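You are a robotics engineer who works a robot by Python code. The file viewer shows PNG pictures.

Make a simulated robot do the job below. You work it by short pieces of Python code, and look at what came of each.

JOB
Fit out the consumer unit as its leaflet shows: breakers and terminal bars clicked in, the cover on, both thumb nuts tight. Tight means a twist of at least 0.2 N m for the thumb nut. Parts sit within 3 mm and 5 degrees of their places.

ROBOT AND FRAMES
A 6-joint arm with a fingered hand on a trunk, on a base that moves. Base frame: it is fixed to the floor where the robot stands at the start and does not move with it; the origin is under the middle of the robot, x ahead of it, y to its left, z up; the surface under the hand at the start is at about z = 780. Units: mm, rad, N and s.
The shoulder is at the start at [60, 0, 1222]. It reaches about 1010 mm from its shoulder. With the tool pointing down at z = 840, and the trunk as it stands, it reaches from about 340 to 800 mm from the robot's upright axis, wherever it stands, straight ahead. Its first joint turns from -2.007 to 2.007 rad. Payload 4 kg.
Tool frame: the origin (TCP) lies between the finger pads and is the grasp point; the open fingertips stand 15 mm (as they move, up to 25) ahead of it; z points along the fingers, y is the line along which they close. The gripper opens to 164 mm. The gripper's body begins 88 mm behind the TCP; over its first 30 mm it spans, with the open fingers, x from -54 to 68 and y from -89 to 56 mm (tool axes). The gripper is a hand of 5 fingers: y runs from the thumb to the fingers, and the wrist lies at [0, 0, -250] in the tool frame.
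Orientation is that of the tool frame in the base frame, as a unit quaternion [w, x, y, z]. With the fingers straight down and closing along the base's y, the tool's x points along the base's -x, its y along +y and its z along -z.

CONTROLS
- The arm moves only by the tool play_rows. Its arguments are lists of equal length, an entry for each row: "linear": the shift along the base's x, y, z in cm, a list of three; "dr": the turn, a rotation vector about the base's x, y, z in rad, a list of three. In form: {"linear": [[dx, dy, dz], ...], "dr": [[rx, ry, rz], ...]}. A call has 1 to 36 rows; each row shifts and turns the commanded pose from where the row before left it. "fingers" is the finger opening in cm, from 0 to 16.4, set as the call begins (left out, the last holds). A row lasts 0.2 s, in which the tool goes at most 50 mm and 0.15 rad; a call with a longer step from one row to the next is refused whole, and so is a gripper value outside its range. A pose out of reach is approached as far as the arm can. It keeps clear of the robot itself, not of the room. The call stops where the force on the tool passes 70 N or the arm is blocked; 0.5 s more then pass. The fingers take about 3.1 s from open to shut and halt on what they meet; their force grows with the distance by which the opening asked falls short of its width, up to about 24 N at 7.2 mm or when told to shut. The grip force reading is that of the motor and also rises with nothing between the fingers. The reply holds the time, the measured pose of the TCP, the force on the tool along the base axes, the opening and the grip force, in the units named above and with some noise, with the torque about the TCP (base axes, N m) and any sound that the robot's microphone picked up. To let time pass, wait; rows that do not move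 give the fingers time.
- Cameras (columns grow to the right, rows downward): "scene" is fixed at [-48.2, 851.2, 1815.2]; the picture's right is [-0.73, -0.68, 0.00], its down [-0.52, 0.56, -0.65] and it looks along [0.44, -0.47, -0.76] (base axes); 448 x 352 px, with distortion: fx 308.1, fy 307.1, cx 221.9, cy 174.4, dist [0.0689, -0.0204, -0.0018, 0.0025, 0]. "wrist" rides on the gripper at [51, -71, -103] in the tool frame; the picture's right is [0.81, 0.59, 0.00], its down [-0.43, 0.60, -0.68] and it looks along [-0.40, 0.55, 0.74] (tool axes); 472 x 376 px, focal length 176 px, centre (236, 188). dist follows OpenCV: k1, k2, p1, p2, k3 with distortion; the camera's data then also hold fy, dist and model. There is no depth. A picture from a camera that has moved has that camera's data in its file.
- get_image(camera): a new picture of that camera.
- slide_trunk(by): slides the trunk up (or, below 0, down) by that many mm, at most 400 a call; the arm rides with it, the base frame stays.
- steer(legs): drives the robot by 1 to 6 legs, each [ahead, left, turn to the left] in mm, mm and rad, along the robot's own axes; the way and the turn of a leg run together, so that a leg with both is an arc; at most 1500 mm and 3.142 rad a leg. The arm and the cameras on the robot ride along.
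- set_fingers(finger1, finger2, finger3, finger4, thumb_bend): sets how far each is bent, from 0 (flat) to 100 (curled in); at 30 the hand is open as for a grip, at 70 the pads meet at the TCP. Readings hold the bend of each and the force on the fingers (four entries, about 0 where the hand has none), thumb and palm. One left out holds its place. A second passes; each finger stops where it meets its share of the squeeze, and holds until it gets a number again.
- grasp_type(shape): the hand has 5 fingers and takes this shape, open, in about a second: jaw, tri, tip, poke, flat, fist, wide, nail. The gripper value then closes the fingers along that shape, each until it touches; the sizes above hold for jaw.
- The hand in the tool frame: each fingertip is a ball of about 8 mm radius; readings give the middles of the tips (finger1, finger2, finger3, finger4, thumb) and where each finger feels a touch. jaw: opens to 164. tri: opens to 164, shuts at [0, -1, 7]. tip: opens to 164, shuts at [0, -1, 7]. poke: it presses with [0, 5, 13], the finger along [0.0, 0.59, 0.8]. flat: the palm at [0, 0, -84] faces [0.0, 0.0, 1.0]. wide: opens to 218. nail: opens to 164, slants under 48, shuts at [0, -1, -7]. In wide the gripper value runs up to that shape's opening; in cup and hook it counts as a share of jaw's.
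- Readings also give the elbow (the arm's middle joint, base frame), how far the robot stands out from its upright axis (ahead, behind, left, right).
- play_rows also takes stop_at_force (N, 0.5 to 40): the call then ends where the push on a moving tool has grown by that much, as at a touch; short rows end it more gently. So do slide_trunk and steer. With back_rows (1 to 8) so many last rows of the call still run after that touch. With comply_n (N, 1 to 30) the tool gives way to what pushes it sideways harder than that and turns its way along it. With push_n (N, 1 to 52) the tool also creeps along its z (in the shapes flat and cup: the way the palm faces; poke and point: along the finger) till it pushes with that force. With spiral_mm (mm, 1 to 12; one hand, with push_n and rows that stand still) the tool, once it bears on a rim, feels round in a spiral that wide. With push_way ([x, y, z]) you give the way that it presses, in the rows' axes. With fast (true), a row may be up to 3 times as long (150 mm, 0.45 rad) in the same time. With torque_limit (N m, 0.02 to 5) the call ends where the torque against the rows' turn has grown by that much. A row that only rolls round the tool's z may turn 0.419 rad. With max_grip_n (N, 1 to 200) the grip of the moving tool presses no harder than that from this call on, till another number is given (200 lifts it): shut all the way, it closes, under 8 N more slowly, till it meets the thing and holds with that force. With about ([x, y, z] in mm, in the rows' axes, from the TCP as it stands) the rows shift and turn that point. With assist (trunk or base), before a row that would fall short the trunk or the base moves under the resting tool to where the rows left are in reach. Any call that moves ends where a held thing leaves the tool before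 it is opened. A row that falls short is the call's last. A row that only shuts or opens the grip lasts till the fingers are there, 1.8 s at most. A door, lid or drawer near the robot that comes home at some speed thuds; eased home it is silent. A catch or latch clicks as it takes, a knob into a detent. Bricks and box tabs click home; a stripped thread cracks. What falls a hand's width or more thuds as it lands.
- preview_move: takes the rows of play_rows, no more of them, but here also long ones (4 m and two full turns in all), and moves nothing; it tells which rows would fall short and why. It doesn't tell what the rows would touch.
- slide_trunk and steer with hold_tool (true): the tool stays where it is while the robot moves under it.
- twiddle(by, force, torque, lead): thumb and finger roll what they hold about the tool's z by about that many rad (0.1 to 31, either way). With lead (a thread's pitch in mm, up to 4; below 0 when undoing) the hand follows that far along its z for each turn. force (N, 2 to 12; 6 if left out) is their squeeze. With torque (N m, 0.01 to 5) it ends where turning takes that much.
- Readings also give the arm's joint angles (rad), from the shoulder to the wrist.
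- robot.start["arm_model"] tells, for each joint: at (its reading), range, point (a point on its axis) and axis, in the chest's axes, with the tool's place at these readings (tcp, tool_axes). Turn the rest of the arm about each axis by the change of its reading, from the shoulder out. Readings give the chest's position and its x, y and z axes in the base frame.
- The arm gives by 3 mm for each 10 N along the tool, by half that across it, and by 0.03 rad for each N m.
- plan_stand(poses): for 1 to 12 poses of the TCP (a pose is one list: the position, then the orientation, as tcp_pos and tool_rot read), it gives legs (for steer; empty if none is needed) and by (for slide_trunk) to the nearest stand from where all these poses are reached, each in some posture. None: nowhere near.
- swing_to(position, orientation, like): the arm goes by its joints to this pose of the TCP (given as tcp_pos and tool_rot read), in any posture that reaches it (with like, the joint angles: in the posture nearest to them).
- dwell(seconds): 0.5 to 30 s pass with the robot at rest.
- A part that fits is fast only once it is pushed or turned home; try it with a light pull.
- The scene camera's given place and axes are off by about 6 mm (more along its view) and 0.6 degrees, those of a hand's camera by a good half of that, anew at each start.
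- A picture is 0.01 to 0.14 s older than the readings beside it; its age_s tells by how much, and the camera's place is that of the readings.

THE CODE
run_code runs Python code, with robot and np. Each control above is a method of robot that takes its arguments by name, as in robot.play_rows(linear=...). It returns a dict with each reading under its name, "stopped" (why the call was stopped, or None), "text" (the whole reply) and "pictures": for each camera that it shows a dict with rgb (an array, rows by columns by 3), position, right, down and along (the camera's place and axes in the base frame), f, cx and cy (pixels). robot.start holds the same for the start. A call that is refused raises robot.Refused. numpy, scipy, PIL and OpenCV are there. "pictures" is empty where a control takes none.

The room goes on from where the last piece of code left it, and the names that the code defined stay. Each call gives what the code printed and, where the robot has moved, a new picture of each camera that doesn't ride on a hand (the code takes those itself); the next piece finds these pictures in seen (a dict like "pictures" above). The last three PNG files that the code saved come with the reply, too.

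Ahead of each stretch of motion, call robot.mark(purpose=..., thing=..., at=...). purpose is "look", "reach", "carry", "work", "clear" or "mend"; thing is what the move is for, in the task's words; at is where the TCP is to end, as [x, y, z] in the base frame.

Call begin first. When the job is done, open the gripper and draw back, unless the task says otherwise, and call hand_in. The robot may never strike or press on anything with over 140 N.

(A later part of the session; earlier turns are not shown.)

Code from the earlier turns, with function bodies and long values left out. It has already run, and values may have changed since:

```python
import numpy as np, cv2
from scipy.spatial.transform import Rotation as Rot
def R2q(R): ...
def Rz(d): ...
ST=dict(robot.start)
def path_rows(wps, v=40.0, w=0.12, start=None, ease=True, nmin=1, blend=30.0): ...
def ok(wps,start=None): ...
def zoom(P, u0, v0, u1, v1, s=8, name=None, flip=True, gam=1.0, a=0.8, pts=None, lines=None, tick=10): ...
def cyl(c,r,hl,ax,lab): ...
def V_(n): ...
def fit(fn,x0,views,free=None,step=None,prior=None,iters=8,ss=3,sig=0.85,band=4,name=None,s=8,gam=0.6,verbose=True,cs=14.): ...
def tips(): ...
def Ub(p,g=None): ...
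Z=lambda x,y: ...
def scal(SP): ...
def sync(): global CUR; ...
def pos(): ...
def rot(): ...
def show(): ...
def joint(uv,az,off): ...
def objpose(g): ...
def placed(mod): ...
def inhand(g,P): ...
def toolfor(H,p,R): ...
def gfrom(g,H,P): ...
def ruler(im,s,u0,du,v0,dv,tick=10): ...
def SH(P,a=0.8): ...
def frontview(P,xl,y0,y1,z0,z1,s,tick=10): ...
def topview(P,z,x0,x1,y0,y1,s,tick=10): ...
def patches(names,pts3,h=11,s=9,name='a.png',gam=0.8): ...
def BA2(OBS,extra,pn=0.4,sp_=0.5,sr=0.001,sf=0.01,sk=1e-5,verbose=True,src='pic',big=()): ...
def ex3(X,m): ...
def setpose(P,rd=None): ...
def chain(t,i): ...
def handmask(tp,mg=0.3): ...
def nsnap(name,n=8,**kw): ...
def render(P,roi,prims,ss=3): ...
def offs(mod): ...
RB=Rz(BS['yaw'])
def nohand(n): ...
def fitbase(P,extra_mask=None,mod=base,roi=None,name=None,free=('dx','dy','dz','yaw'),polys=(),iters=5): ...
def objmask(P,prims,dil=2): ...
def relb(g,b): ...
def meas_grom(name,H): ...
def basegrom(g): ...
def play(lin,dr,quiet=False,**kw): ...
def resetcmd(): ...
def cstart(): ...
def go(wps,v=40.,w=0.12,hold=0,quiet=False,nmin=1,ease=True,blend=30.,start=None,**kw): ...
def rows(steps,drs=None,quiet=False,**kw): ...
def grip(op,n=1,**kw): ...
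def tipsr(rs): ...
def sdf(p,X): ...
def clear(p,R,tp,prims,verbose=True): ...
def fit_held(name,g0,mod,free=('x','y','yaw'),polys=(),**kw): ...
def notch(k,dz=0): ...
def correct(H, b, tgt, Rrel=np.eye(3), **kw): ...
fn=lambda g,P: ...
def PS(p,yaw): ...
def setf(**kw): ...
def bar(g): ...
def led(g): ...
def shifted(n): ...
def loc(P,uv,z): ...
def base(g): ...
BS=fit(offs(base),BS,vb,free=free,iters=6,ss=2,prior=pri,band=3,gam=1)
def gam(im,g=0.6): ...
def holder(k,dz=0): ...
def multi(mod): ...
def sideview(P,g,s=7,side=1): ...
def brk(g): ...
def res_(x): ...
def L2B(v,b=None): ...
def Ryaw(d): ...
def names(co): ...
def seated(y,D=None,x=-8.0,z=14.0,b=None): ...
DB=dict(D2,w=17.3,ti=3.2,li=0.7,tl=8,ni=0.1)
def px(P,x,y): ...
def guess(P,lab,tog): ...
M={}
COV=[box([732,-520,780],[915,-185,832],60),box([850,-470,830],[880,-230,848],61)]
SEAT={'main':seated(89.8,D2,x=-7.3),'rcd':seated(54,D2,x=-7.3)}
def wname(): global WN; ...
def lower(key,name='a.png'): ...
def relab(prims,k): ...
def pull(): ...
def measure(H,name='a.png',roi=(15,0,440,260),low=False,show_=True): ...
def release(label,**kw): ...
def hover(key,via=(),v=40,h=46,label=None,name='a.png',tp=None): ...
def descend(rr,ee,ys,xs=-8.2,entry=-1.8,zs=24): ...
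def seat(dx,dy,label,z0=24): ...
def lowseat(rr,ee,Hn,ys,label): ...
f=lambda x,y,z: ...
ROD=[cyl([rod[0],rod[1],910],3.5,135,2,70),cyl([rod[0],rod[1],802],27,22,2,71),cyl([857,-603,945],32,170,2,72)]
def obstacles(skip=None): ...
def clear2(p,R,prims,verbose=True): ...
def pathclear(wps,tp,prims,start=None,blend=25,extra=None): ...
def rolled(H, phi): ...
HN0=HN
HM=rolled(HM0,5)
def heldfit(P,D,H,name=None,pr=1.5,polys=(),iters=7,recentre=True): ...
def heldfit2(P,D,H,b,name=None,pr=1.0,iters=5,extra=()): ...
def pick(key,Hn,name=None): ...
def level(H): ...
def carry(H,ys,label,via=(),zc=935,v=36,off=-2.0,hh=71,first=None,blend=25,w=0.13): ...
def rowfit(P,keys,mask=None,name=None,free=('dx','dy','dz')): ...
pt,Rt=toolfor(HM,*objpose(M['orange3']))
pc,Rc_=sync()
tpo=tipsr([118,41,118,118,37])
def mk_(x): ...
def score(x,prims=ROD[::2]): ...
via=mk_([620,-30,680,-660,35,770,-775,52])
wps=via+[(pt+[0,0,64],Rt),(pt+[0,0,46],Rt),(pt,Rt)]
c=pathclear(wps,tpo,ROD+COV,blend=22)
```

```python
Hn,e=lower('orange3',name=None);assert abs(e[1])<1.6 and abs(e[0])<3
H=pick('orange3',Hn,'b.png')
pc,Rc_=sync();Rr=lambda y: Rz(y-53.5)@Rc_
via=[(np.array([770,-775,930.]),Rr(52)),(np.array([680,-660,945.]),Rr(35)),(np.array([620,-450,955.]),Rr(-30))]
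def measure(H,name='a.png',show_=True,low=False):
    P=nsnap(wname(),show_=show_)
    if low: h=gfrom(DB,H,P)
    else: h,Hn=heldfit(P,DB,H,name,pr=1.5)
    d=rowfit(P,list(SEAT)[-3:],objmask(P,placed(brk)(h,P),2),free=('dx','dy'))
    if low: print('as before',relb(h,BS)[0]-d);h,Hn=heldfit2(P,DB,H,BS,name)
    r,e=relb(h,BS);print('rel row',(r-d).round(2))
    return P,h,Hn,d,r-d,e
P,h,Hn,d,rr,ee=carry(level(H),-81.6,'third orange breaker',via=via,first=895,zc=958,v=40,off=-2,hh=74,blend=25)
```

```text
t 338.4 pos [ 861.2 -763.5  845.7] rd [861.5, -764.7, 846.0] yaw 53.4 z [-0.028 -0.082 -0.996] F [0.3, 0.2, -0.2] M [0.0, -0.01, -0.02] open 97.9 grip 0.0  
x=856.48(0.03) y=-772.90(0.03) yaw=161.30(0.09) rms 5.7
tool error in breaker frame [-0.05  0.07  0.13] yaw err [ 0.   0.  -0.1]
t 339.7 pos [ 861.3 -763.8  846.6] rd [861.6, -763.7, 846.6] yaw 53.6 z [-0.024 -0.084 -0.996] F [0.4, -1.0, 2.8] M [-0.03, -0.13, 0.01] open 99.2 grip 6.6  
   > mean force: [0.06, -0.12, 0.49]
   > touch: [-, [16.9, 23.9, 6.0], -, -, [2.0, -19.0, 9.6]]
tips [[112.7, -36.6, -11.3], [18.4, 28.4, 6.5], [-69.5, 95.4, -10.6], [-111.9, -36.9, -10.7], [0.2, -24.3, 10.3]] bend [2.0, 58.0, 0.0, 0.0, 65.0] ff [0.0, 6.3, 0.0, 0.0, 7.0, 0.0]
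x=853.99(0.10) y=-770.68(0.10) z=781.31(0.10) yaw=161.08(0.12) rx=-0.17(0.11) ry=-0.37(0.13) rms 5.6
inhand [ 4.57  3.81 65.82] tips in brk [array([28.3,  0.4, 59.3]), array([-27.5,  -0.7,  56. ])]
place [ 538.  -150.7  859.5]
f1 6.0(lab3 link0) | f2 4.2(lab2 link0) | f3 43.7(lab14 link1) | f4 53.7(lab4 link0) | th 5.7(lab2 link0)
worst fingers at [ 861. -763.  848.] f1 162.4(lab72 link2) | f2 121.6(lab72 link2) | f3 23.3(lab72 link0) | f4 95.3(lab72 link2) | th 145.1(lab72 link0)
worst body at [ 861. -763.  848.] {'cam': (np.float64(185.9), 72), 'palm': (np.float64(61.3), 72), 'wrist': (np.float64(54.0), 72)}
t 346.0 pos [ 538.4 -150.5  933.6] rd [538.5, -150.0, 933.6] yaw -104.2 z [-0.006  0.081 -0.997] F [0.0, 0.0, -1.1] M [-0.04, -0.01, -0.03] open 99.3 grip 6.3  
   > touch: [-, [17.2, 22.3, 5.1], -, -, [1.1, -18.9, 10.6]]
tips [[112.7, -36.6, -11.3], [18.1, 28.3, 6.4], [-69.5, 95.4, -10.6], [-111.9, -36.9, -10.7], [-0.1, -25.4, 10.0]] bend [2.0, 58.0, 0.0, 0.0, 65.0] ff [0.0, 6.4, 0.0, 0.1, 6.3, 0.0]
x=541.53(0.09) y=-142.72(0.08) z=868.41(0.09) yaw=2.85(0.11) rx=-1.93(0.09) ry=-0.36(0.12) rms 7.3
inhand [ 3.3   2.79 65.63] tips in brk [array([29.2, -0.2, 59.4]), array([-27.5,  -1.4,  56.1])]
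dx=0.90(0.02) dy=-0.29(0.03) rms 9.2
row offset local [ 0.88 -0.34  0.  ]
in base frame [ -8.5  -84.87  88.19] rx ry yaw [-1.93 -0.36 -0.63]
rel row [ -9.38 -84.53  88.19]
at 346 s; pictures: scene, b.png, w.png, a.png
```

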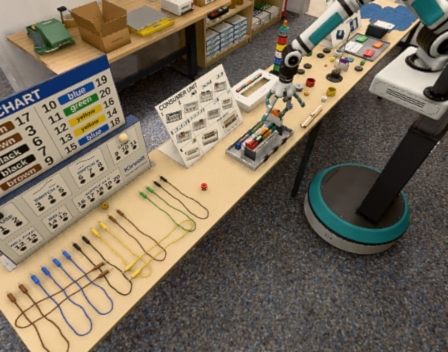

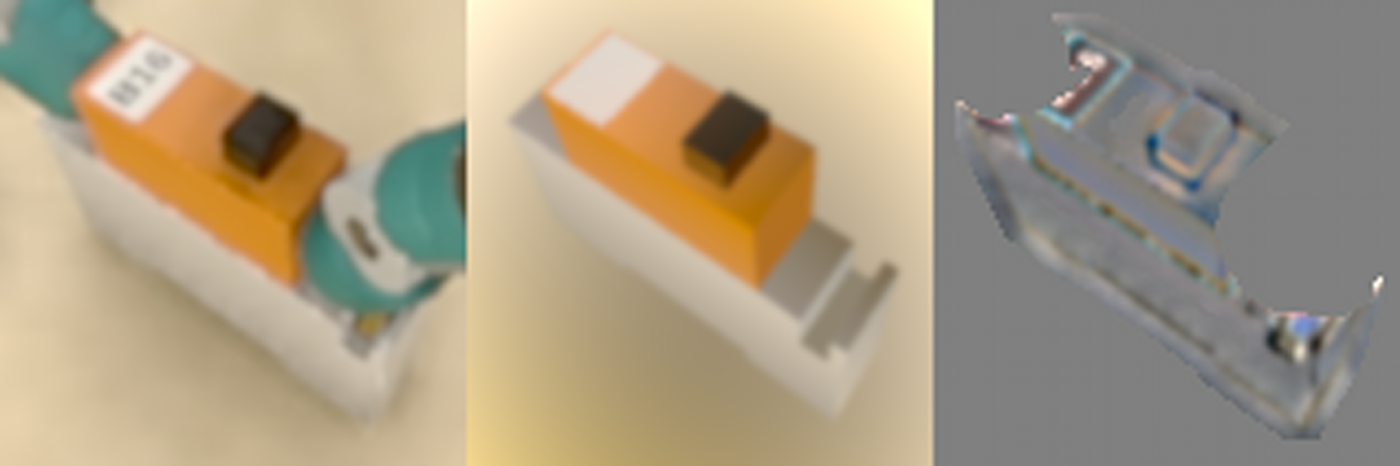

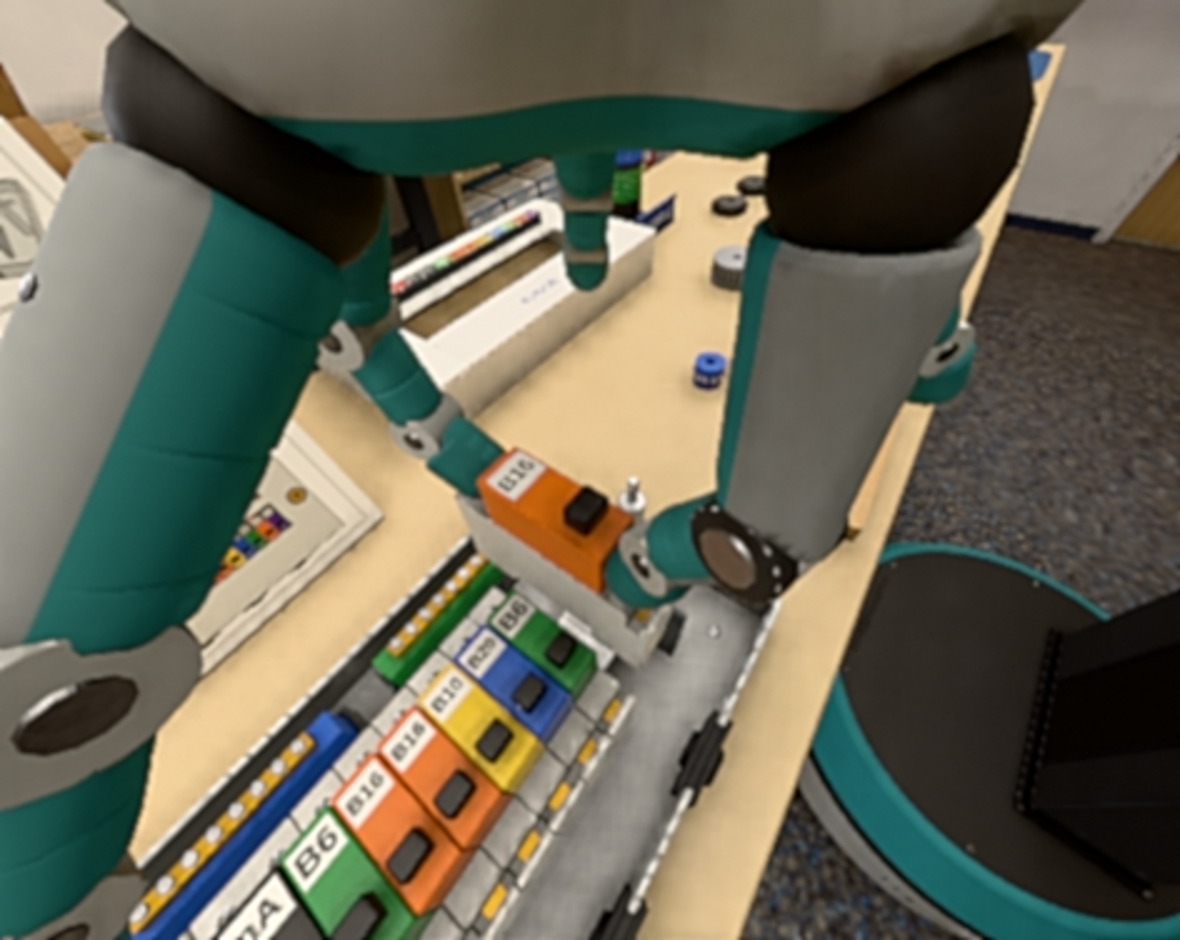

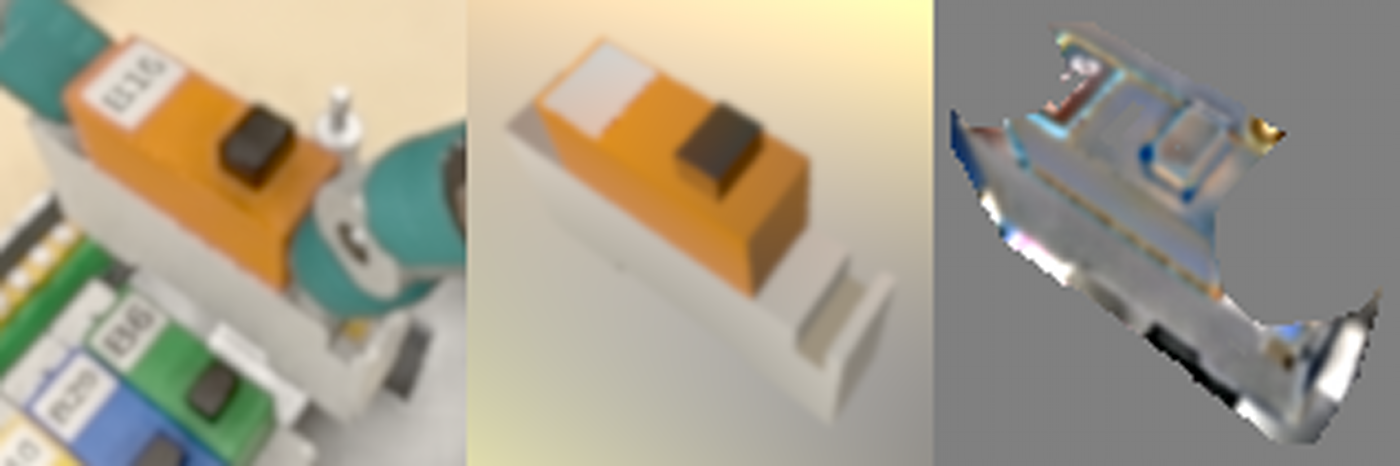

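```python
def seat(dx,dy,label,z0=24):
    pc,_=sync();robot.mark(purpose='work',thing=label,at=(pc+[0,0,14-z0]).round().tolist())
    n=int(np.ceil((z0-8.5-2)/2.5))
    r=rows([L2B([dx,dy,-0.7]),[0,0,-1.3]]+[[0,0,-2.5]]*n,stop_at_force=5.5)
    return 'snap' in r['text']
r=descend(rr,ee,-81.9,xs=-7.5);assert not r['stopped']
P,h,Hn,d,rr,ee=measure(Hn,low=True,show_=False)
dx=-7.3-rr[0];dy=-81.7-(rr[1]-28*np.radians(ee[0]));print(dx,dy)
assert abs(dx)<2.5 and abs(dy)<2 and abs(ee[0])<3.5
sn=seat(dx*0.9,dy*0.6,'third orange breaker',rr[2]);print(sn)
```

```text
t 349.6 pos [ 538.8 -148.6  869.3] rd [539.7, -149.5, 870.0] yaw -103.6 z [-0.002  0.088 -0.996] F [-0.2, 0.3, -1.5] M [0.0, 0.01, -0.01] open 99.3 grip 6.4  
   > touch: [-, [16.5, 22.7, 6.1], -, -, [1.7, -19.2, 9.8]]
dx=0.08(0.02) dy=-0.33(0.02) rms 8.7
row offset local [ 0.06 -0.33  0.  ]
in base frame [ -7.69 -82.47  23.88] rx ry yaw [-1.52 -0.66 -0.11]
as before [ -7.75881231 -82.1405135   23.88229301]
x=542.33(0.10) y=-140.22(0.12) z=804.12(0.11) yaw=3.36(0.13) rx=-1.26(0.14) ry=-0.70(0.11) nx=-0.04(0.02) ny=-0.12(0.03) rms 7.5
in base frame [ -7.56 -82.43  23.9 ] rx ry yaw [-1.26 -0.7  -0.12]
rel row [ -7.62 -82.1   23.9 ]
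0.3240186622586885 -0.2207874292761005
t 351.1 pos [ 540.1 -148.5  866.5] rd [540.0, -148.7, 866.1] yaw -103.7 z [-0.001  0.088 -0.996] F [0.7, -0.6, 1.6] M [0.03, 0.0, -0.04] open 99.3 grip 6.6 STOP stopped in row 5: the force on the tool changed by as much as was asked; the commanded pose now lies on the row's line, as far along as the tool got
   > touch: [-, [17.9, 23.6, 6.6], -, -, [1.9, -18.8, 10.0]]
   > stopped in row 5: the force on the tool changed by as much as was asked; the commanded pose now lies on the row's line, as far along as the tool got
False
at 351 s; pictures: scene, a.png
```

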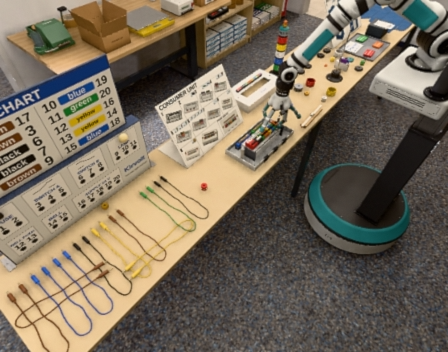

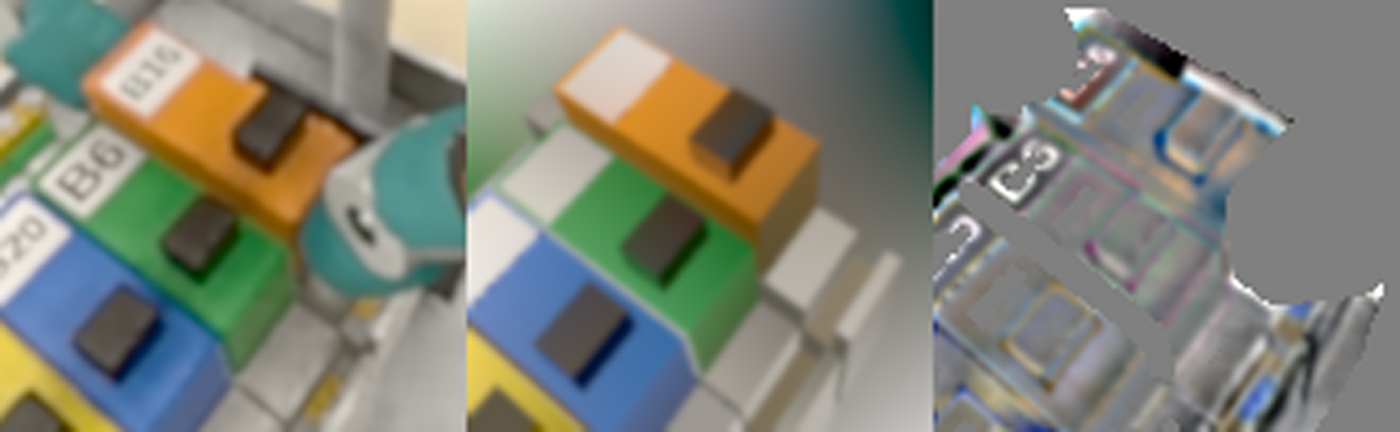

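```python
P,h,Hn2,d,rr,ee=measure(Hn,low=True,show_=False);tips()
```

```text
dx=0.41(0.02) dy=-0.06(0.02) rms 8.5
row offset local [ 0.4  -0.09  0.  ]
in base frame [ -6.21 -82.46  21.12] rx ry yaw [-1.28 -0.73 -0.15]
as before [ -6.60868147 -82.37101603  21.11888874]
x=545.37(0.10) y=-139.84(0.12) z=801.26(0.11) yaw=3.73(0.15) rx=-0.24(0.13) ry=-1.20(0.11) nx=0.14(0.02) ny=0.04(0.03) rms 7.4
in base frame [ -4.5  -82.23  21.04] rx ry yaw [-0.24 -1.2   0.25]
rel row [ -4.9  -82.14  21.04]
tips [[112.7, -36.6, -11.3], [18.0, 29.6, 5.0], [-69.5, 95.4, -10.6], [-111.9, -36.9, -10.7], [-0.1, -23.8, 10.2]] bend [2.0, 58.0, 0.0, 0.0, 65.0] ff [0.2, 6.8, 0.1, 0.0, 6.3, 0.0]
at 351 s; pictures: a.png
```

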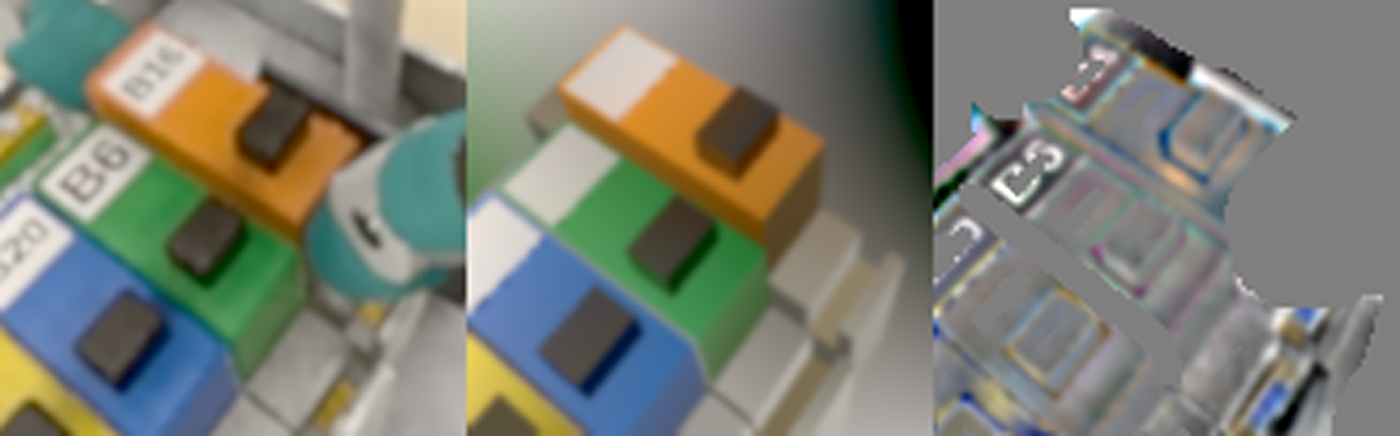

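```python
r=rows([[0,0,1.8],L2B([-2.9,0.2,0.3]),[0,0,0]])
r=rows([[0,0,-2.5]]*6,stop_at_force=5.5);sn='snap' in r['text'];print(sn)
```

```text
t 352.0 pos [ 536.2 -149.9  867.7] rd [536.8, -150.0, 867.4] yaw -103.6 z [-0.003  0.087 -0.996] F [-0.3, -0.1, -1.4] M [0.03, -0.03, 0.05] open 99.3 grip 6.5  
   > touch: [-, [16.7, 24.5, 5.4], -, -, [1.4, -18.6, 10.0]]
t 353.6 pos [ 538.5 -148.3  860.8] rd [538.5, -148.2, 861.0] yaw -103.6 z [-0.006  0.085 -0.996] F [2.1, -0.9, -0.4] M [0.02, 0.12, -0.05] open 99.3 grip 6.4 STOP stopped in row 6: the force on the tool changed by as much as was asked; the commanded pose now lies on the row's line, as far along as the tool got
   > touch: [-, [16.3, 24.1, 5.7], -, -, [2.4, -17.9, 10.3]]
   > heard: snap
   > stopped in row 6: the force on the tool changed by as much as was asked; the commanded pose now lies on the row's line, as far along as the tool got
True
at 354 s; pictures: scene
```

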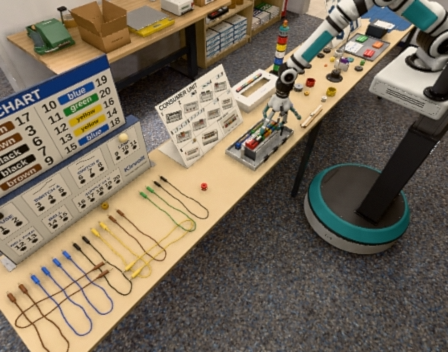

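```python
assert pull()
SEAT['orange3']=seated(-81.6,DB,x=-7.2)
M['purple']=fit(placed(brk),M['purple'],[(V_('W71'),None),(V_('W87'),None)],free=['x','y','yaw'],iters=8)
HN=HN0;FI=2
pt,Rt=toolfor(HN,*objpose(M['purple']));pc,Rc_=sync()
via=[(pc+[0,0,65],Rc_),(np.array([478,-700,925.]),Rt),(np.array([482,-850,922.]),Rt),(np.array([545,-905,915.]),Rt)]
tpo=tipsr([118,75,41,118,37])
wps=via+[(pt+[0,0,64],Rt),(pt+[0,0,46],Rt),(pt,Rt)]
c=pathclear(wps,tpo,ROD+COV,blend=22);print(ok(wps))
pt2,Rt2=toolfor(HN,Ub([-12,-99.6,14]),RB);clear(pt2,Rt2,tipsr([118,75,34.5,118,24.5]),obstacles())
```

```text
t 355.2 pos [ 537.1 -149.   864.1] rd [536.8, -148.8, 863.8] yaw -103.7 z [-0.009  0.084 -0.996] F [2.1, 1.6, -6.1] M [-0.01, 0.14, -0.06] open 99.3 grip 6.0  
   > mean force: [1.93, 1.03, -7.0]
   > touch: [-, [17.6, 25.1, 5.8], -, -, [1.9, -16.5, 10.3]]
pull -7.0
x=608.41(0.11) y=-912.48(0.20) yaw=1.45(0.49) rms 8.3
worst fingers at [ 520. -883.  918.] f1 91.2(lab70 link2) | f2 19.1(lab70 link0) | f3 86.2(lab70 link2) | f4 133.3(lab70 link2) | th 128.4(lab70 link0)
worst body at [ 591. -903.  910.] {'cam': (np.float64(89.7), 70), 'palm': (np.float64(35.5), 70), 'wrist': (np.float64(59.4), 70)}
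True
f1 39.2(lab1 link0) | f2 5.8(lab1 link0) | f3 3.1(lab2 link0) | f4 40.3(lab14 link1) | th 2.3(lab2 link0)
at 355 s; pictures: scene
```

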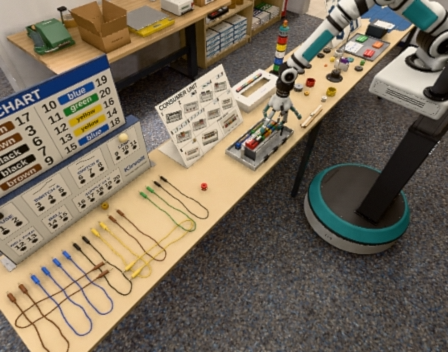

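```python
robot.mark(purpose='clear',thing='third orange breaker',at=(pc+[0,0,60]).round().tolist())
setf(finger2=36,finger3=54,thumb_bend=56)
pc,Rc_=sync();via[0]=(pc+[0,0,65],Rc_)
P=hover('purple',via=via,v=42,tp=tpo);tips()
```

```text
t 356.5 pos [ 537.5 -148.6  865.8] rd [538.1, -148.0, 865.6] yaw -103.6 z [-0.005  0.085 -0.996] F [-0.1, -0.1, -0.1] M [0.03, -0.01, -0.01] open 97.8 grip 0.2  
   > mean force: [0.37, 0.18, -1.3]
tips [[112.7, -36.6, -11.3], [37.8, 50.7, 9.6], [-54.0, 74.2, 4.7], [-111.9, -36.9, -10.7], [-0.2, -37.4, 7.2]] bend [2.0, 43.0, 29.0, 0.0, 57.0] ff [0.0, 0.1, 0.0, 0.0, 0.0, 0.0]
grasp [ 606.7 -902.5  843.7]
f1 30.7(lab71 link0) | f2 43.0(lab71 link0) | f3 96.5(lab71 link0) | f4 139.3(lab70 link2) | th 83.3(lab71 link0)
t 362.2 pos [ 605.9 -904.7  890.4] rd [605.5, -904.3, 890.7] yaw -70.8 z [-0.001  0.004 -1.   ] F [0.3, 0.1, 0.1] M [-0.01, -0.01, -0.04] open 97.8 grip 0.0  
x=608.70(0.06) y=-911.44(0.06) yaw=1.93(0.12) rms 9.4
tips [[112.7, -36.6, -11.3], [44.9, 63.2, 7.4], [-23.9, 32.9, 7.5], [-111.9, -36.9, -10.7], [-0.2, -37.4, 7.2]] bend [2.0, 36.0, 54.0, 0.0, 56.0] ff [0.0, 0.0, 0.1, 0.0, 0.1, 0.0]
at 362 s; pictures: scene, a.png, w.png
```

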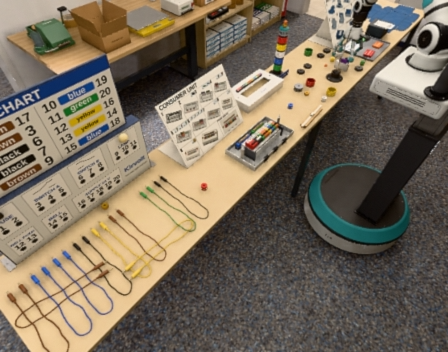

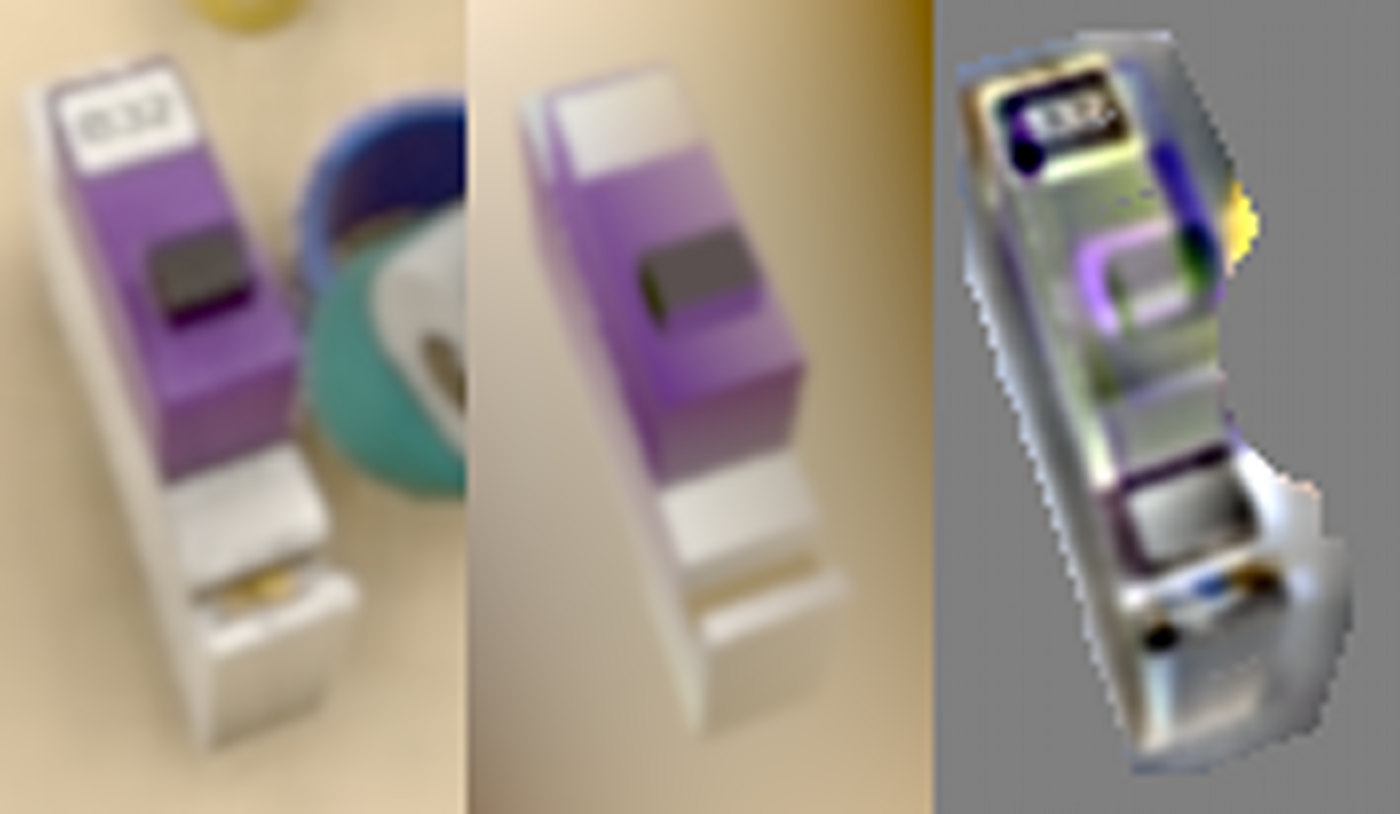

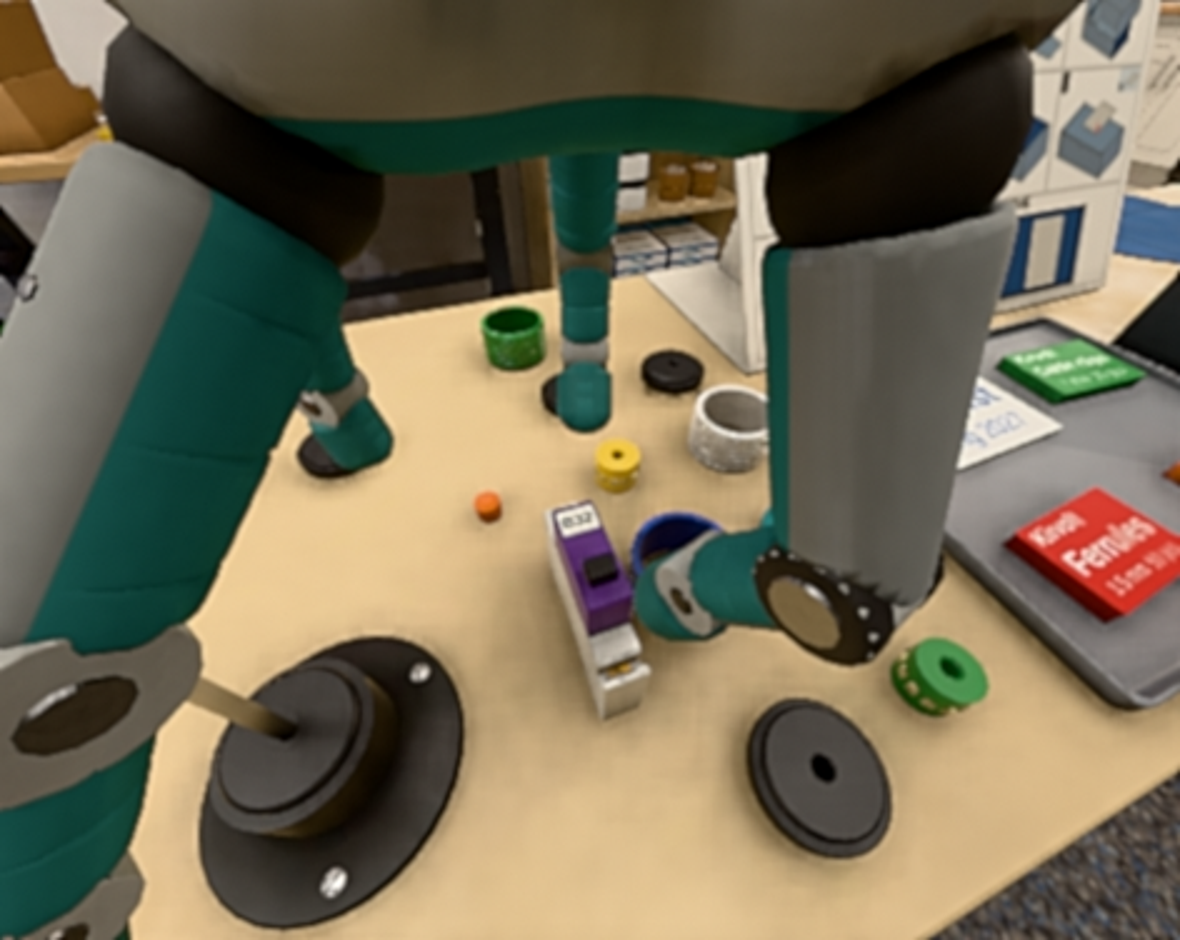

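```python
g0=guess(P,(577,520),(599,567));print(g0['x'],g0['y'],g0['yaw'])
M['purple']=fit(placed(brk),g0,[(P,None)],free=['x','y','yaw'],iters=8,name='b.png')
assert abs(M['purple']['y']-g0['y'])<1.5
pt,Rt=toolfor(HN,*objpose(M['purple']));assert clear(pt,Rt,np.array(ST['fingertips']),obstacles('purple'))>10
Hn,e=lower('purple')
```

```text
610.4564544650602 -907.1864364316523 1.5189678676188518
x=610.16(0.04) y=-907.82(0.05) yaw=2.11(0.11) rms 7.0
f1 30.7(lab70 link1) | f2 42.0(lab71 link0) | f3 92.5(lab71 link0) | f4 135.1(lab70 link2) | th 79.2(lab71 link0)
t 363.9 pos [ 608.  -897.9  843.1] rd [608.1, -898.6, 844.3] yaw -69.7 z [ 0.003 -0.002 -1.   ] F [0.2, 1.7, -0.6] M [0.01, -0.02, -0.02] open 97.8 grip 0.1  
x=610.33(0.05) y=-907.87(0.04) yaw=2.42(0.11) rms 6.8
tool error in breaker frame [-0.44  0.1  -0.61] yaw err [0.1 0.1 0.1]
at 364 s; pictures: scene, b.png, a.png
```

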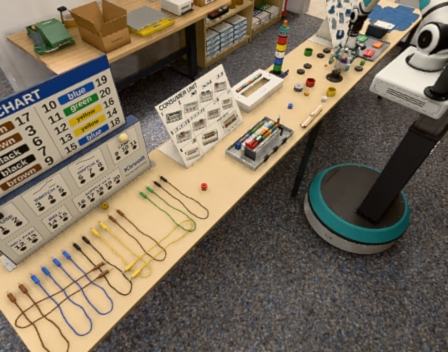

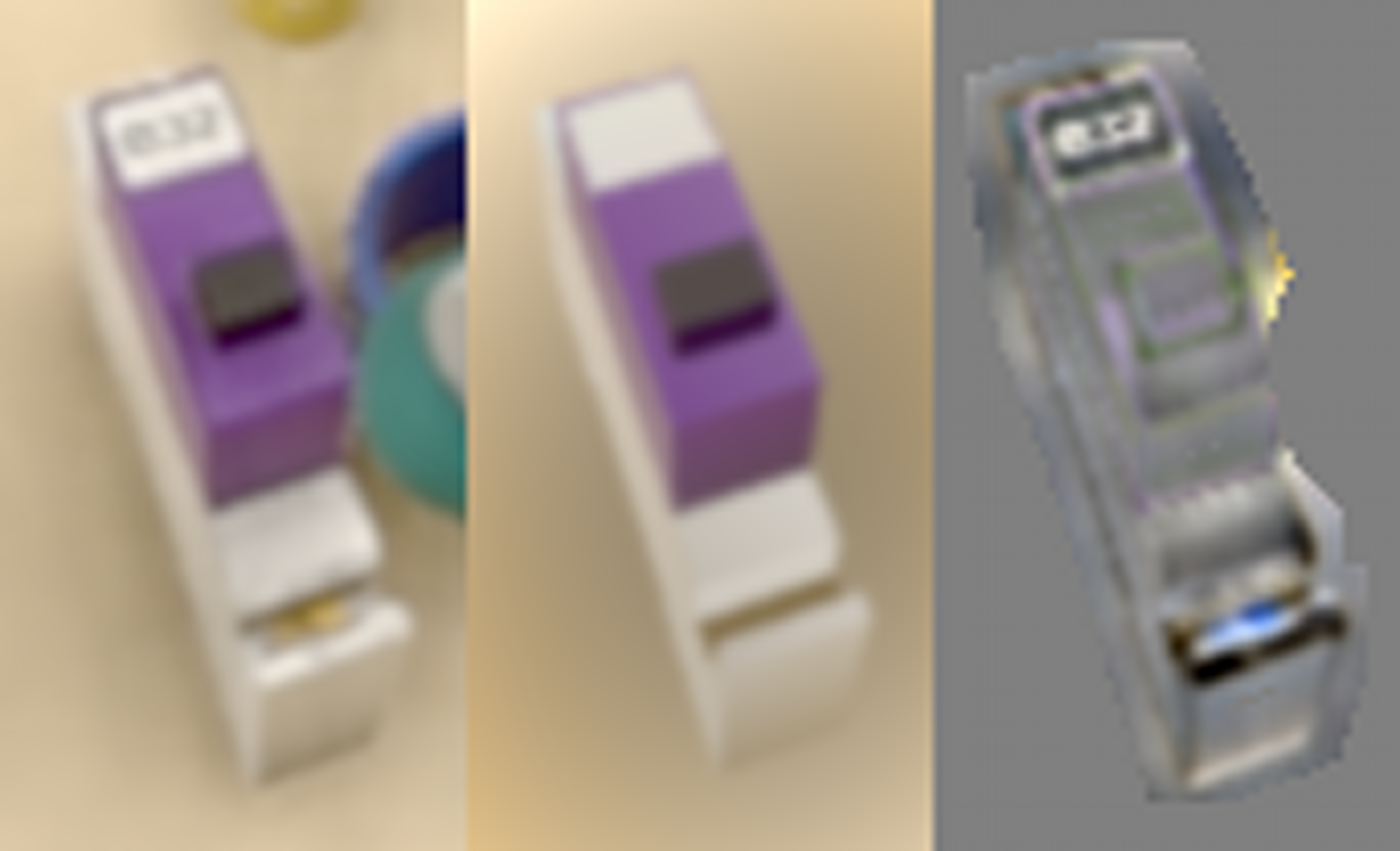

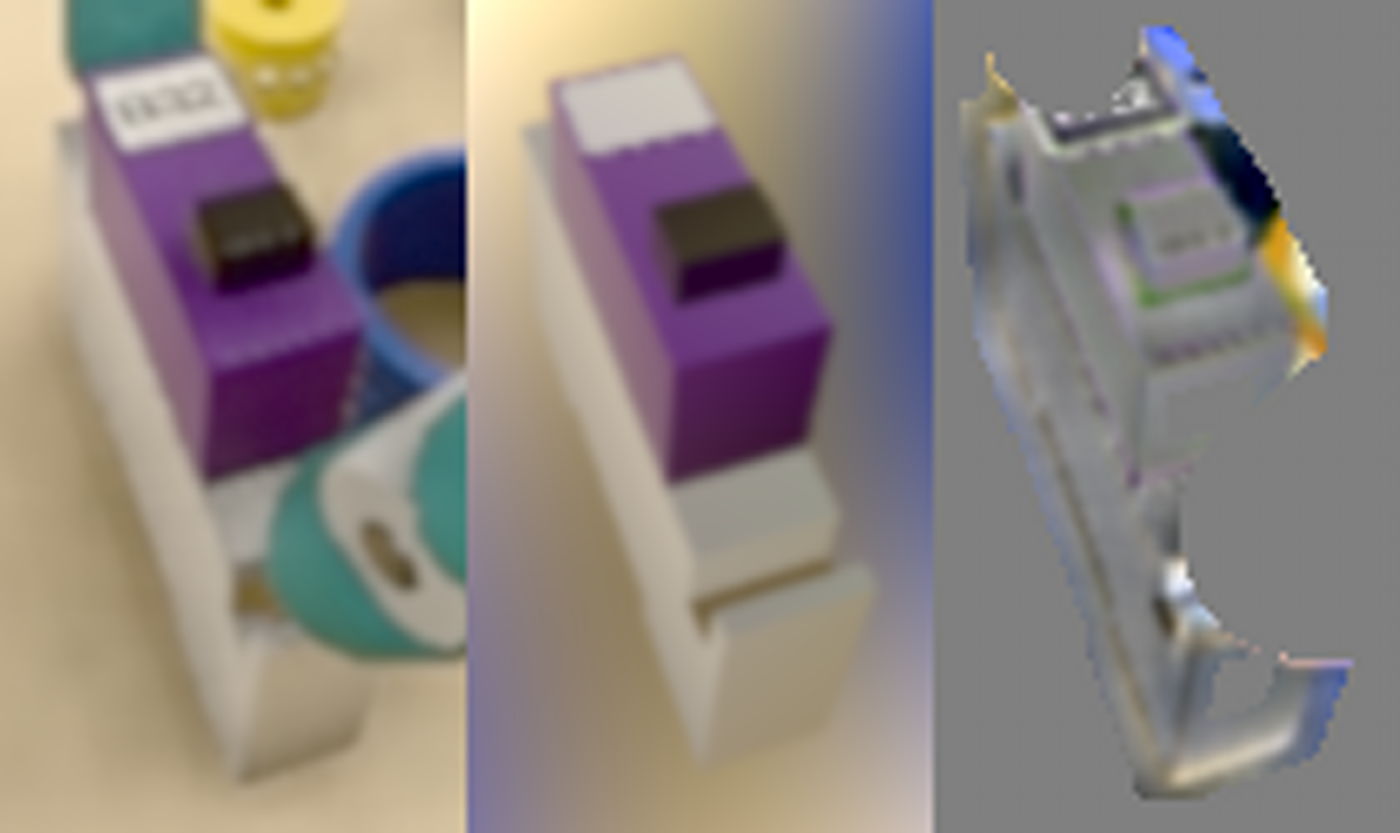

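```python
H=pick('purple',Hn)
pc,Rc_=sync()
via=[(np.array([545,-905,925.]),Rc_),(np.array([482,-850,935.]),Rc_),(np.array([478,-700,945.]),Rc_)]
P,h,Hn,d,rr,ee=carry(level(H),-99.6,'purple breaker',via=via,first=905,zc=958,v=40,off=-2,hh=71,blend=25)
```

```text
t 365.2 pos [ 607.8 -898.1  844.6] rd [607.6, -898.0, 844.4] yaw -69.7 z [-0.001 -0.003 -1.   ] F [0.0, 0.5, 2.1] M [-0.06, 0.09, 0.03] open 99.1 grip 6.4  
   > mean force: [-0.18, -0.15, 0.43]
   > touch: [-, -, [-17.0, 24.3, 5.5], -, [-2.3, -18.0, 10.2]]
tips [[112.7, -36.6, -11.3], [44.9, 63.2, 7.4], [-19.8, 29.7, 6.0], [-111.9, -36.9, -10.7], [-0.4, -23.0, 10.4]] bend [2.0, 36.0, 57.0, 0.0, 65.0] ff [0.0, 0.0, 6.6, 0.0, 7.3, 0.0]
x=616.58(0.17) y=-906.33(0.09) z=781.59(0.12) yaw=2.66(0.13) rx=-0.56(0.11) ry=-1.38(0.18) rms 6.4
inhand [-10.6    5.51  62.98] tips in brk [array([27.3, -1.8, 56.3]), array([-28.9,   0.7,  53.3])]
place [ 535.2 -151.7  857.2]
f1 41.1(lab1 link0) | f2 5.0(lab1 link0) | f3 5.8(lab2 link0) | f4 43.3(lab14 link1) | th 5.3(lab2 link0)
worst fingers at [ 521. -884.  929.] f1 91.4(lab70 link2) | f2 17.6(lab70 link0) | f3 85.4(lab70 link2) | f4 132.8(lab70 link2) | th 116.1(lab70 link0)
worst body at [ 596. -899.  907.] {'cam': (np.float64(84.6), 70), 'palm': (np.float64(31.8), 70), 'wrist': (np.float64(55.1), 70)}
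t 371.4 pos [ 536.9 -150.5  928.9] rd [537.1, -150.4, 928.4] yaw -68.8 z [-0.004 -0.002 -1.   ] F [0.0, 0.3, -1.4] M [0.01, -0.04, -0.01] open 99.1 grip 5.9  
   > touch: [-, -, [-17.9, 24.7, 6.3], -, [-1.7, -18.0, 10.9]]
tips [[112.7, -36.6, -11.3], [44.9, 63.2, 7.4], [-19.1, 29.2, 6.4], [-111.9, -36.9, -10.7], [-0.4, -23.0, 10.4]] bend [2.0, 36.0, 57.0, 0.0, 66.0] ff [0.0, 0.1, 6.4, 0.0, 6.4, 0.0]
x=543.01(0.13) y=-158.87(0.10) z=865.78(0.11) yaw=0.79(0.14) rx=-0.70(0.11) ry=-0.12(0.15) rms 8.0
inhand [-9.98  2.92 63.08] tips in brk [array([28.1,  0. , 56.5]), array([-27.3,  -0.6,  52.8])]
dx=1.00(0.03) dy=0.36(0.04) rms 8.2
row offset local [1.02 0.3  0.  ]
in base frame [  -8.01 -101.09   85.55] rx ry yaw [-0.7  -0.12 -2.69]
rel row [  -9.03 -101.39   85.55]
at 371 s; pictures: scene, w.png, a.png
```

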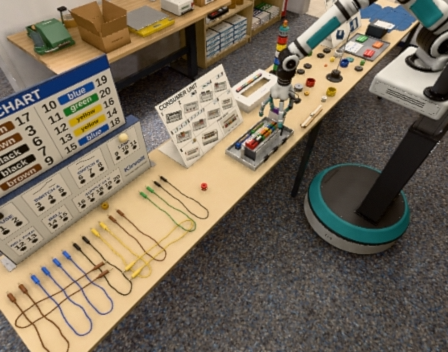

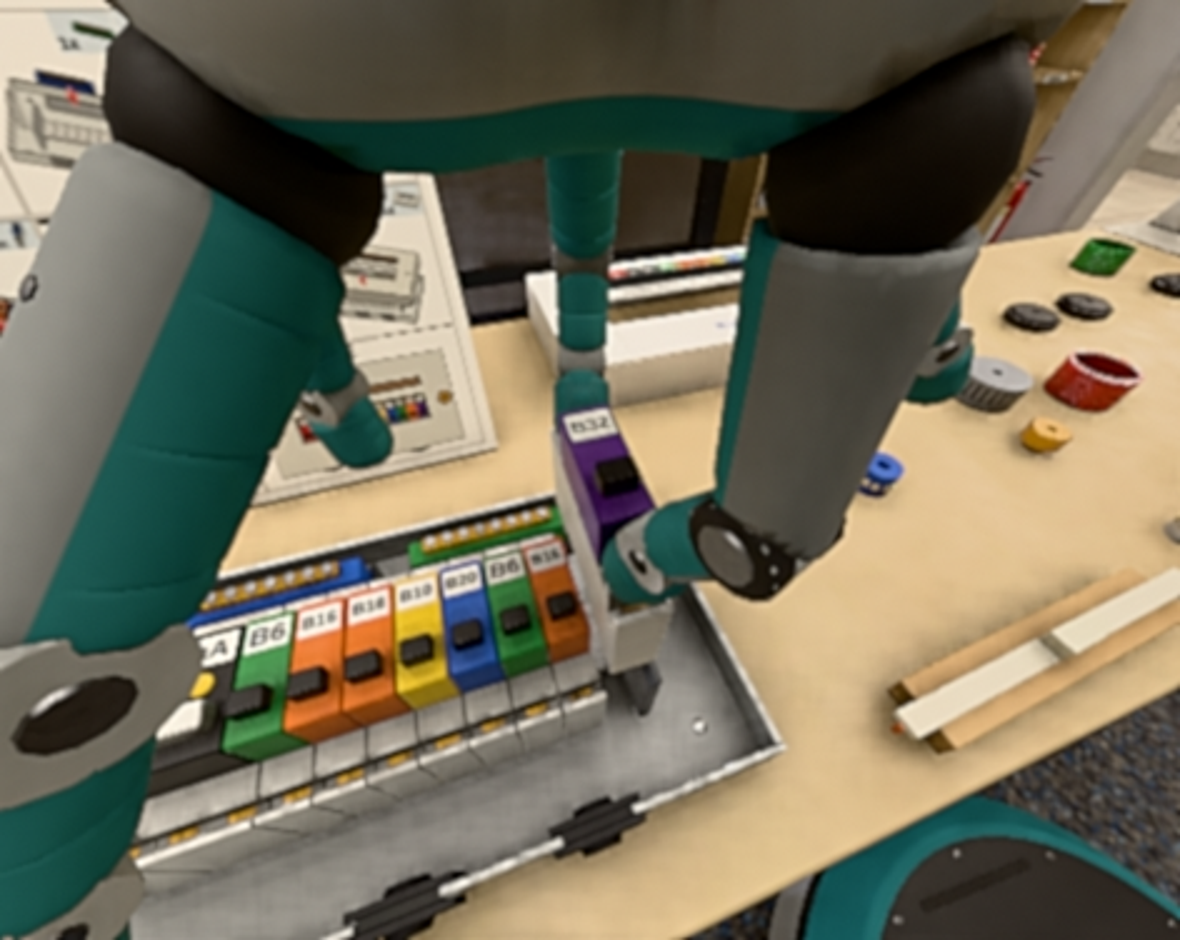

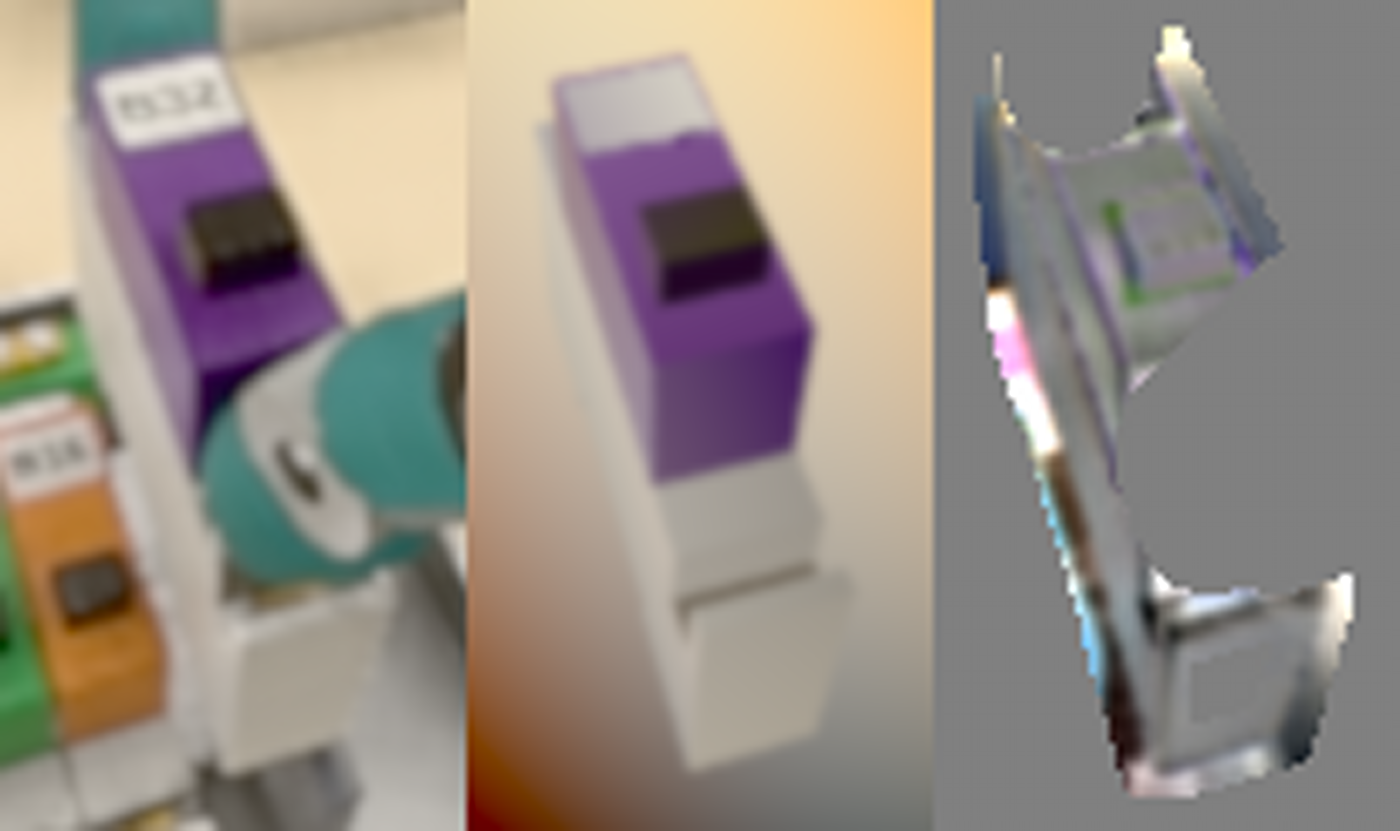

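```python
steps=[L2B([0.4,0,-1.5]),L2B([0.4,0,-3.5]),[0,0,-5],[0,0,-5],L2B([0,0.9,-4]),L2B([0,0.9,-4])]
r=rows(steps,[[0,0,np.radians(1.05)]]*2+[[0,0,0]]*4,stop_at_force=4)
P,h,Hn,d,rr,ee=measure(Hn,low=True)
zoom(P,180,70,280,220,s=7,name='b.png',gam=0.8)
```

```text
t 373.1 pos [ 535.8 -148.6  905.8] rd [535.3, -148.0, 905.3] yaw -66.6 z [-0.004 -0.002 -1.   ] F [-0.1, 0.5, -1.7] M [0.01, 0.0, 0.02] open 99.1 grip 6.9  
   > touch: [-, -, [-18.0, 24.1, 5.8], -, [-2.7, -17.7, 10.0]]
dx=-0.27(0.02) dy=0.30(0.03) rms 7.5
row offset local [-0.25  0.31  0.  ]
in base frame [ -8.7  -98.93  62.5 ] rx ry yaw [-0.73 -0.1  -0.49]
as before [ -8.45619386 -99.24655039  62.49552337]
x=541.76(0.08) y=-156.74(0.08) z=843.06(0.11) yaw=3.35(0.11) rx=-0.34(0.10) ry=0.14(0.11) nx=0.00(0.05) ny=-0.13(0.06) rms 8.2
in base frame [ -9.13 -98.88  62.83] rx ry yaw [-0.34  0.14 -0.13]
rel row [ -8.88 -99.19  62.83]
at 373 s; pictures: scene, w.png, a.png, b.png
```

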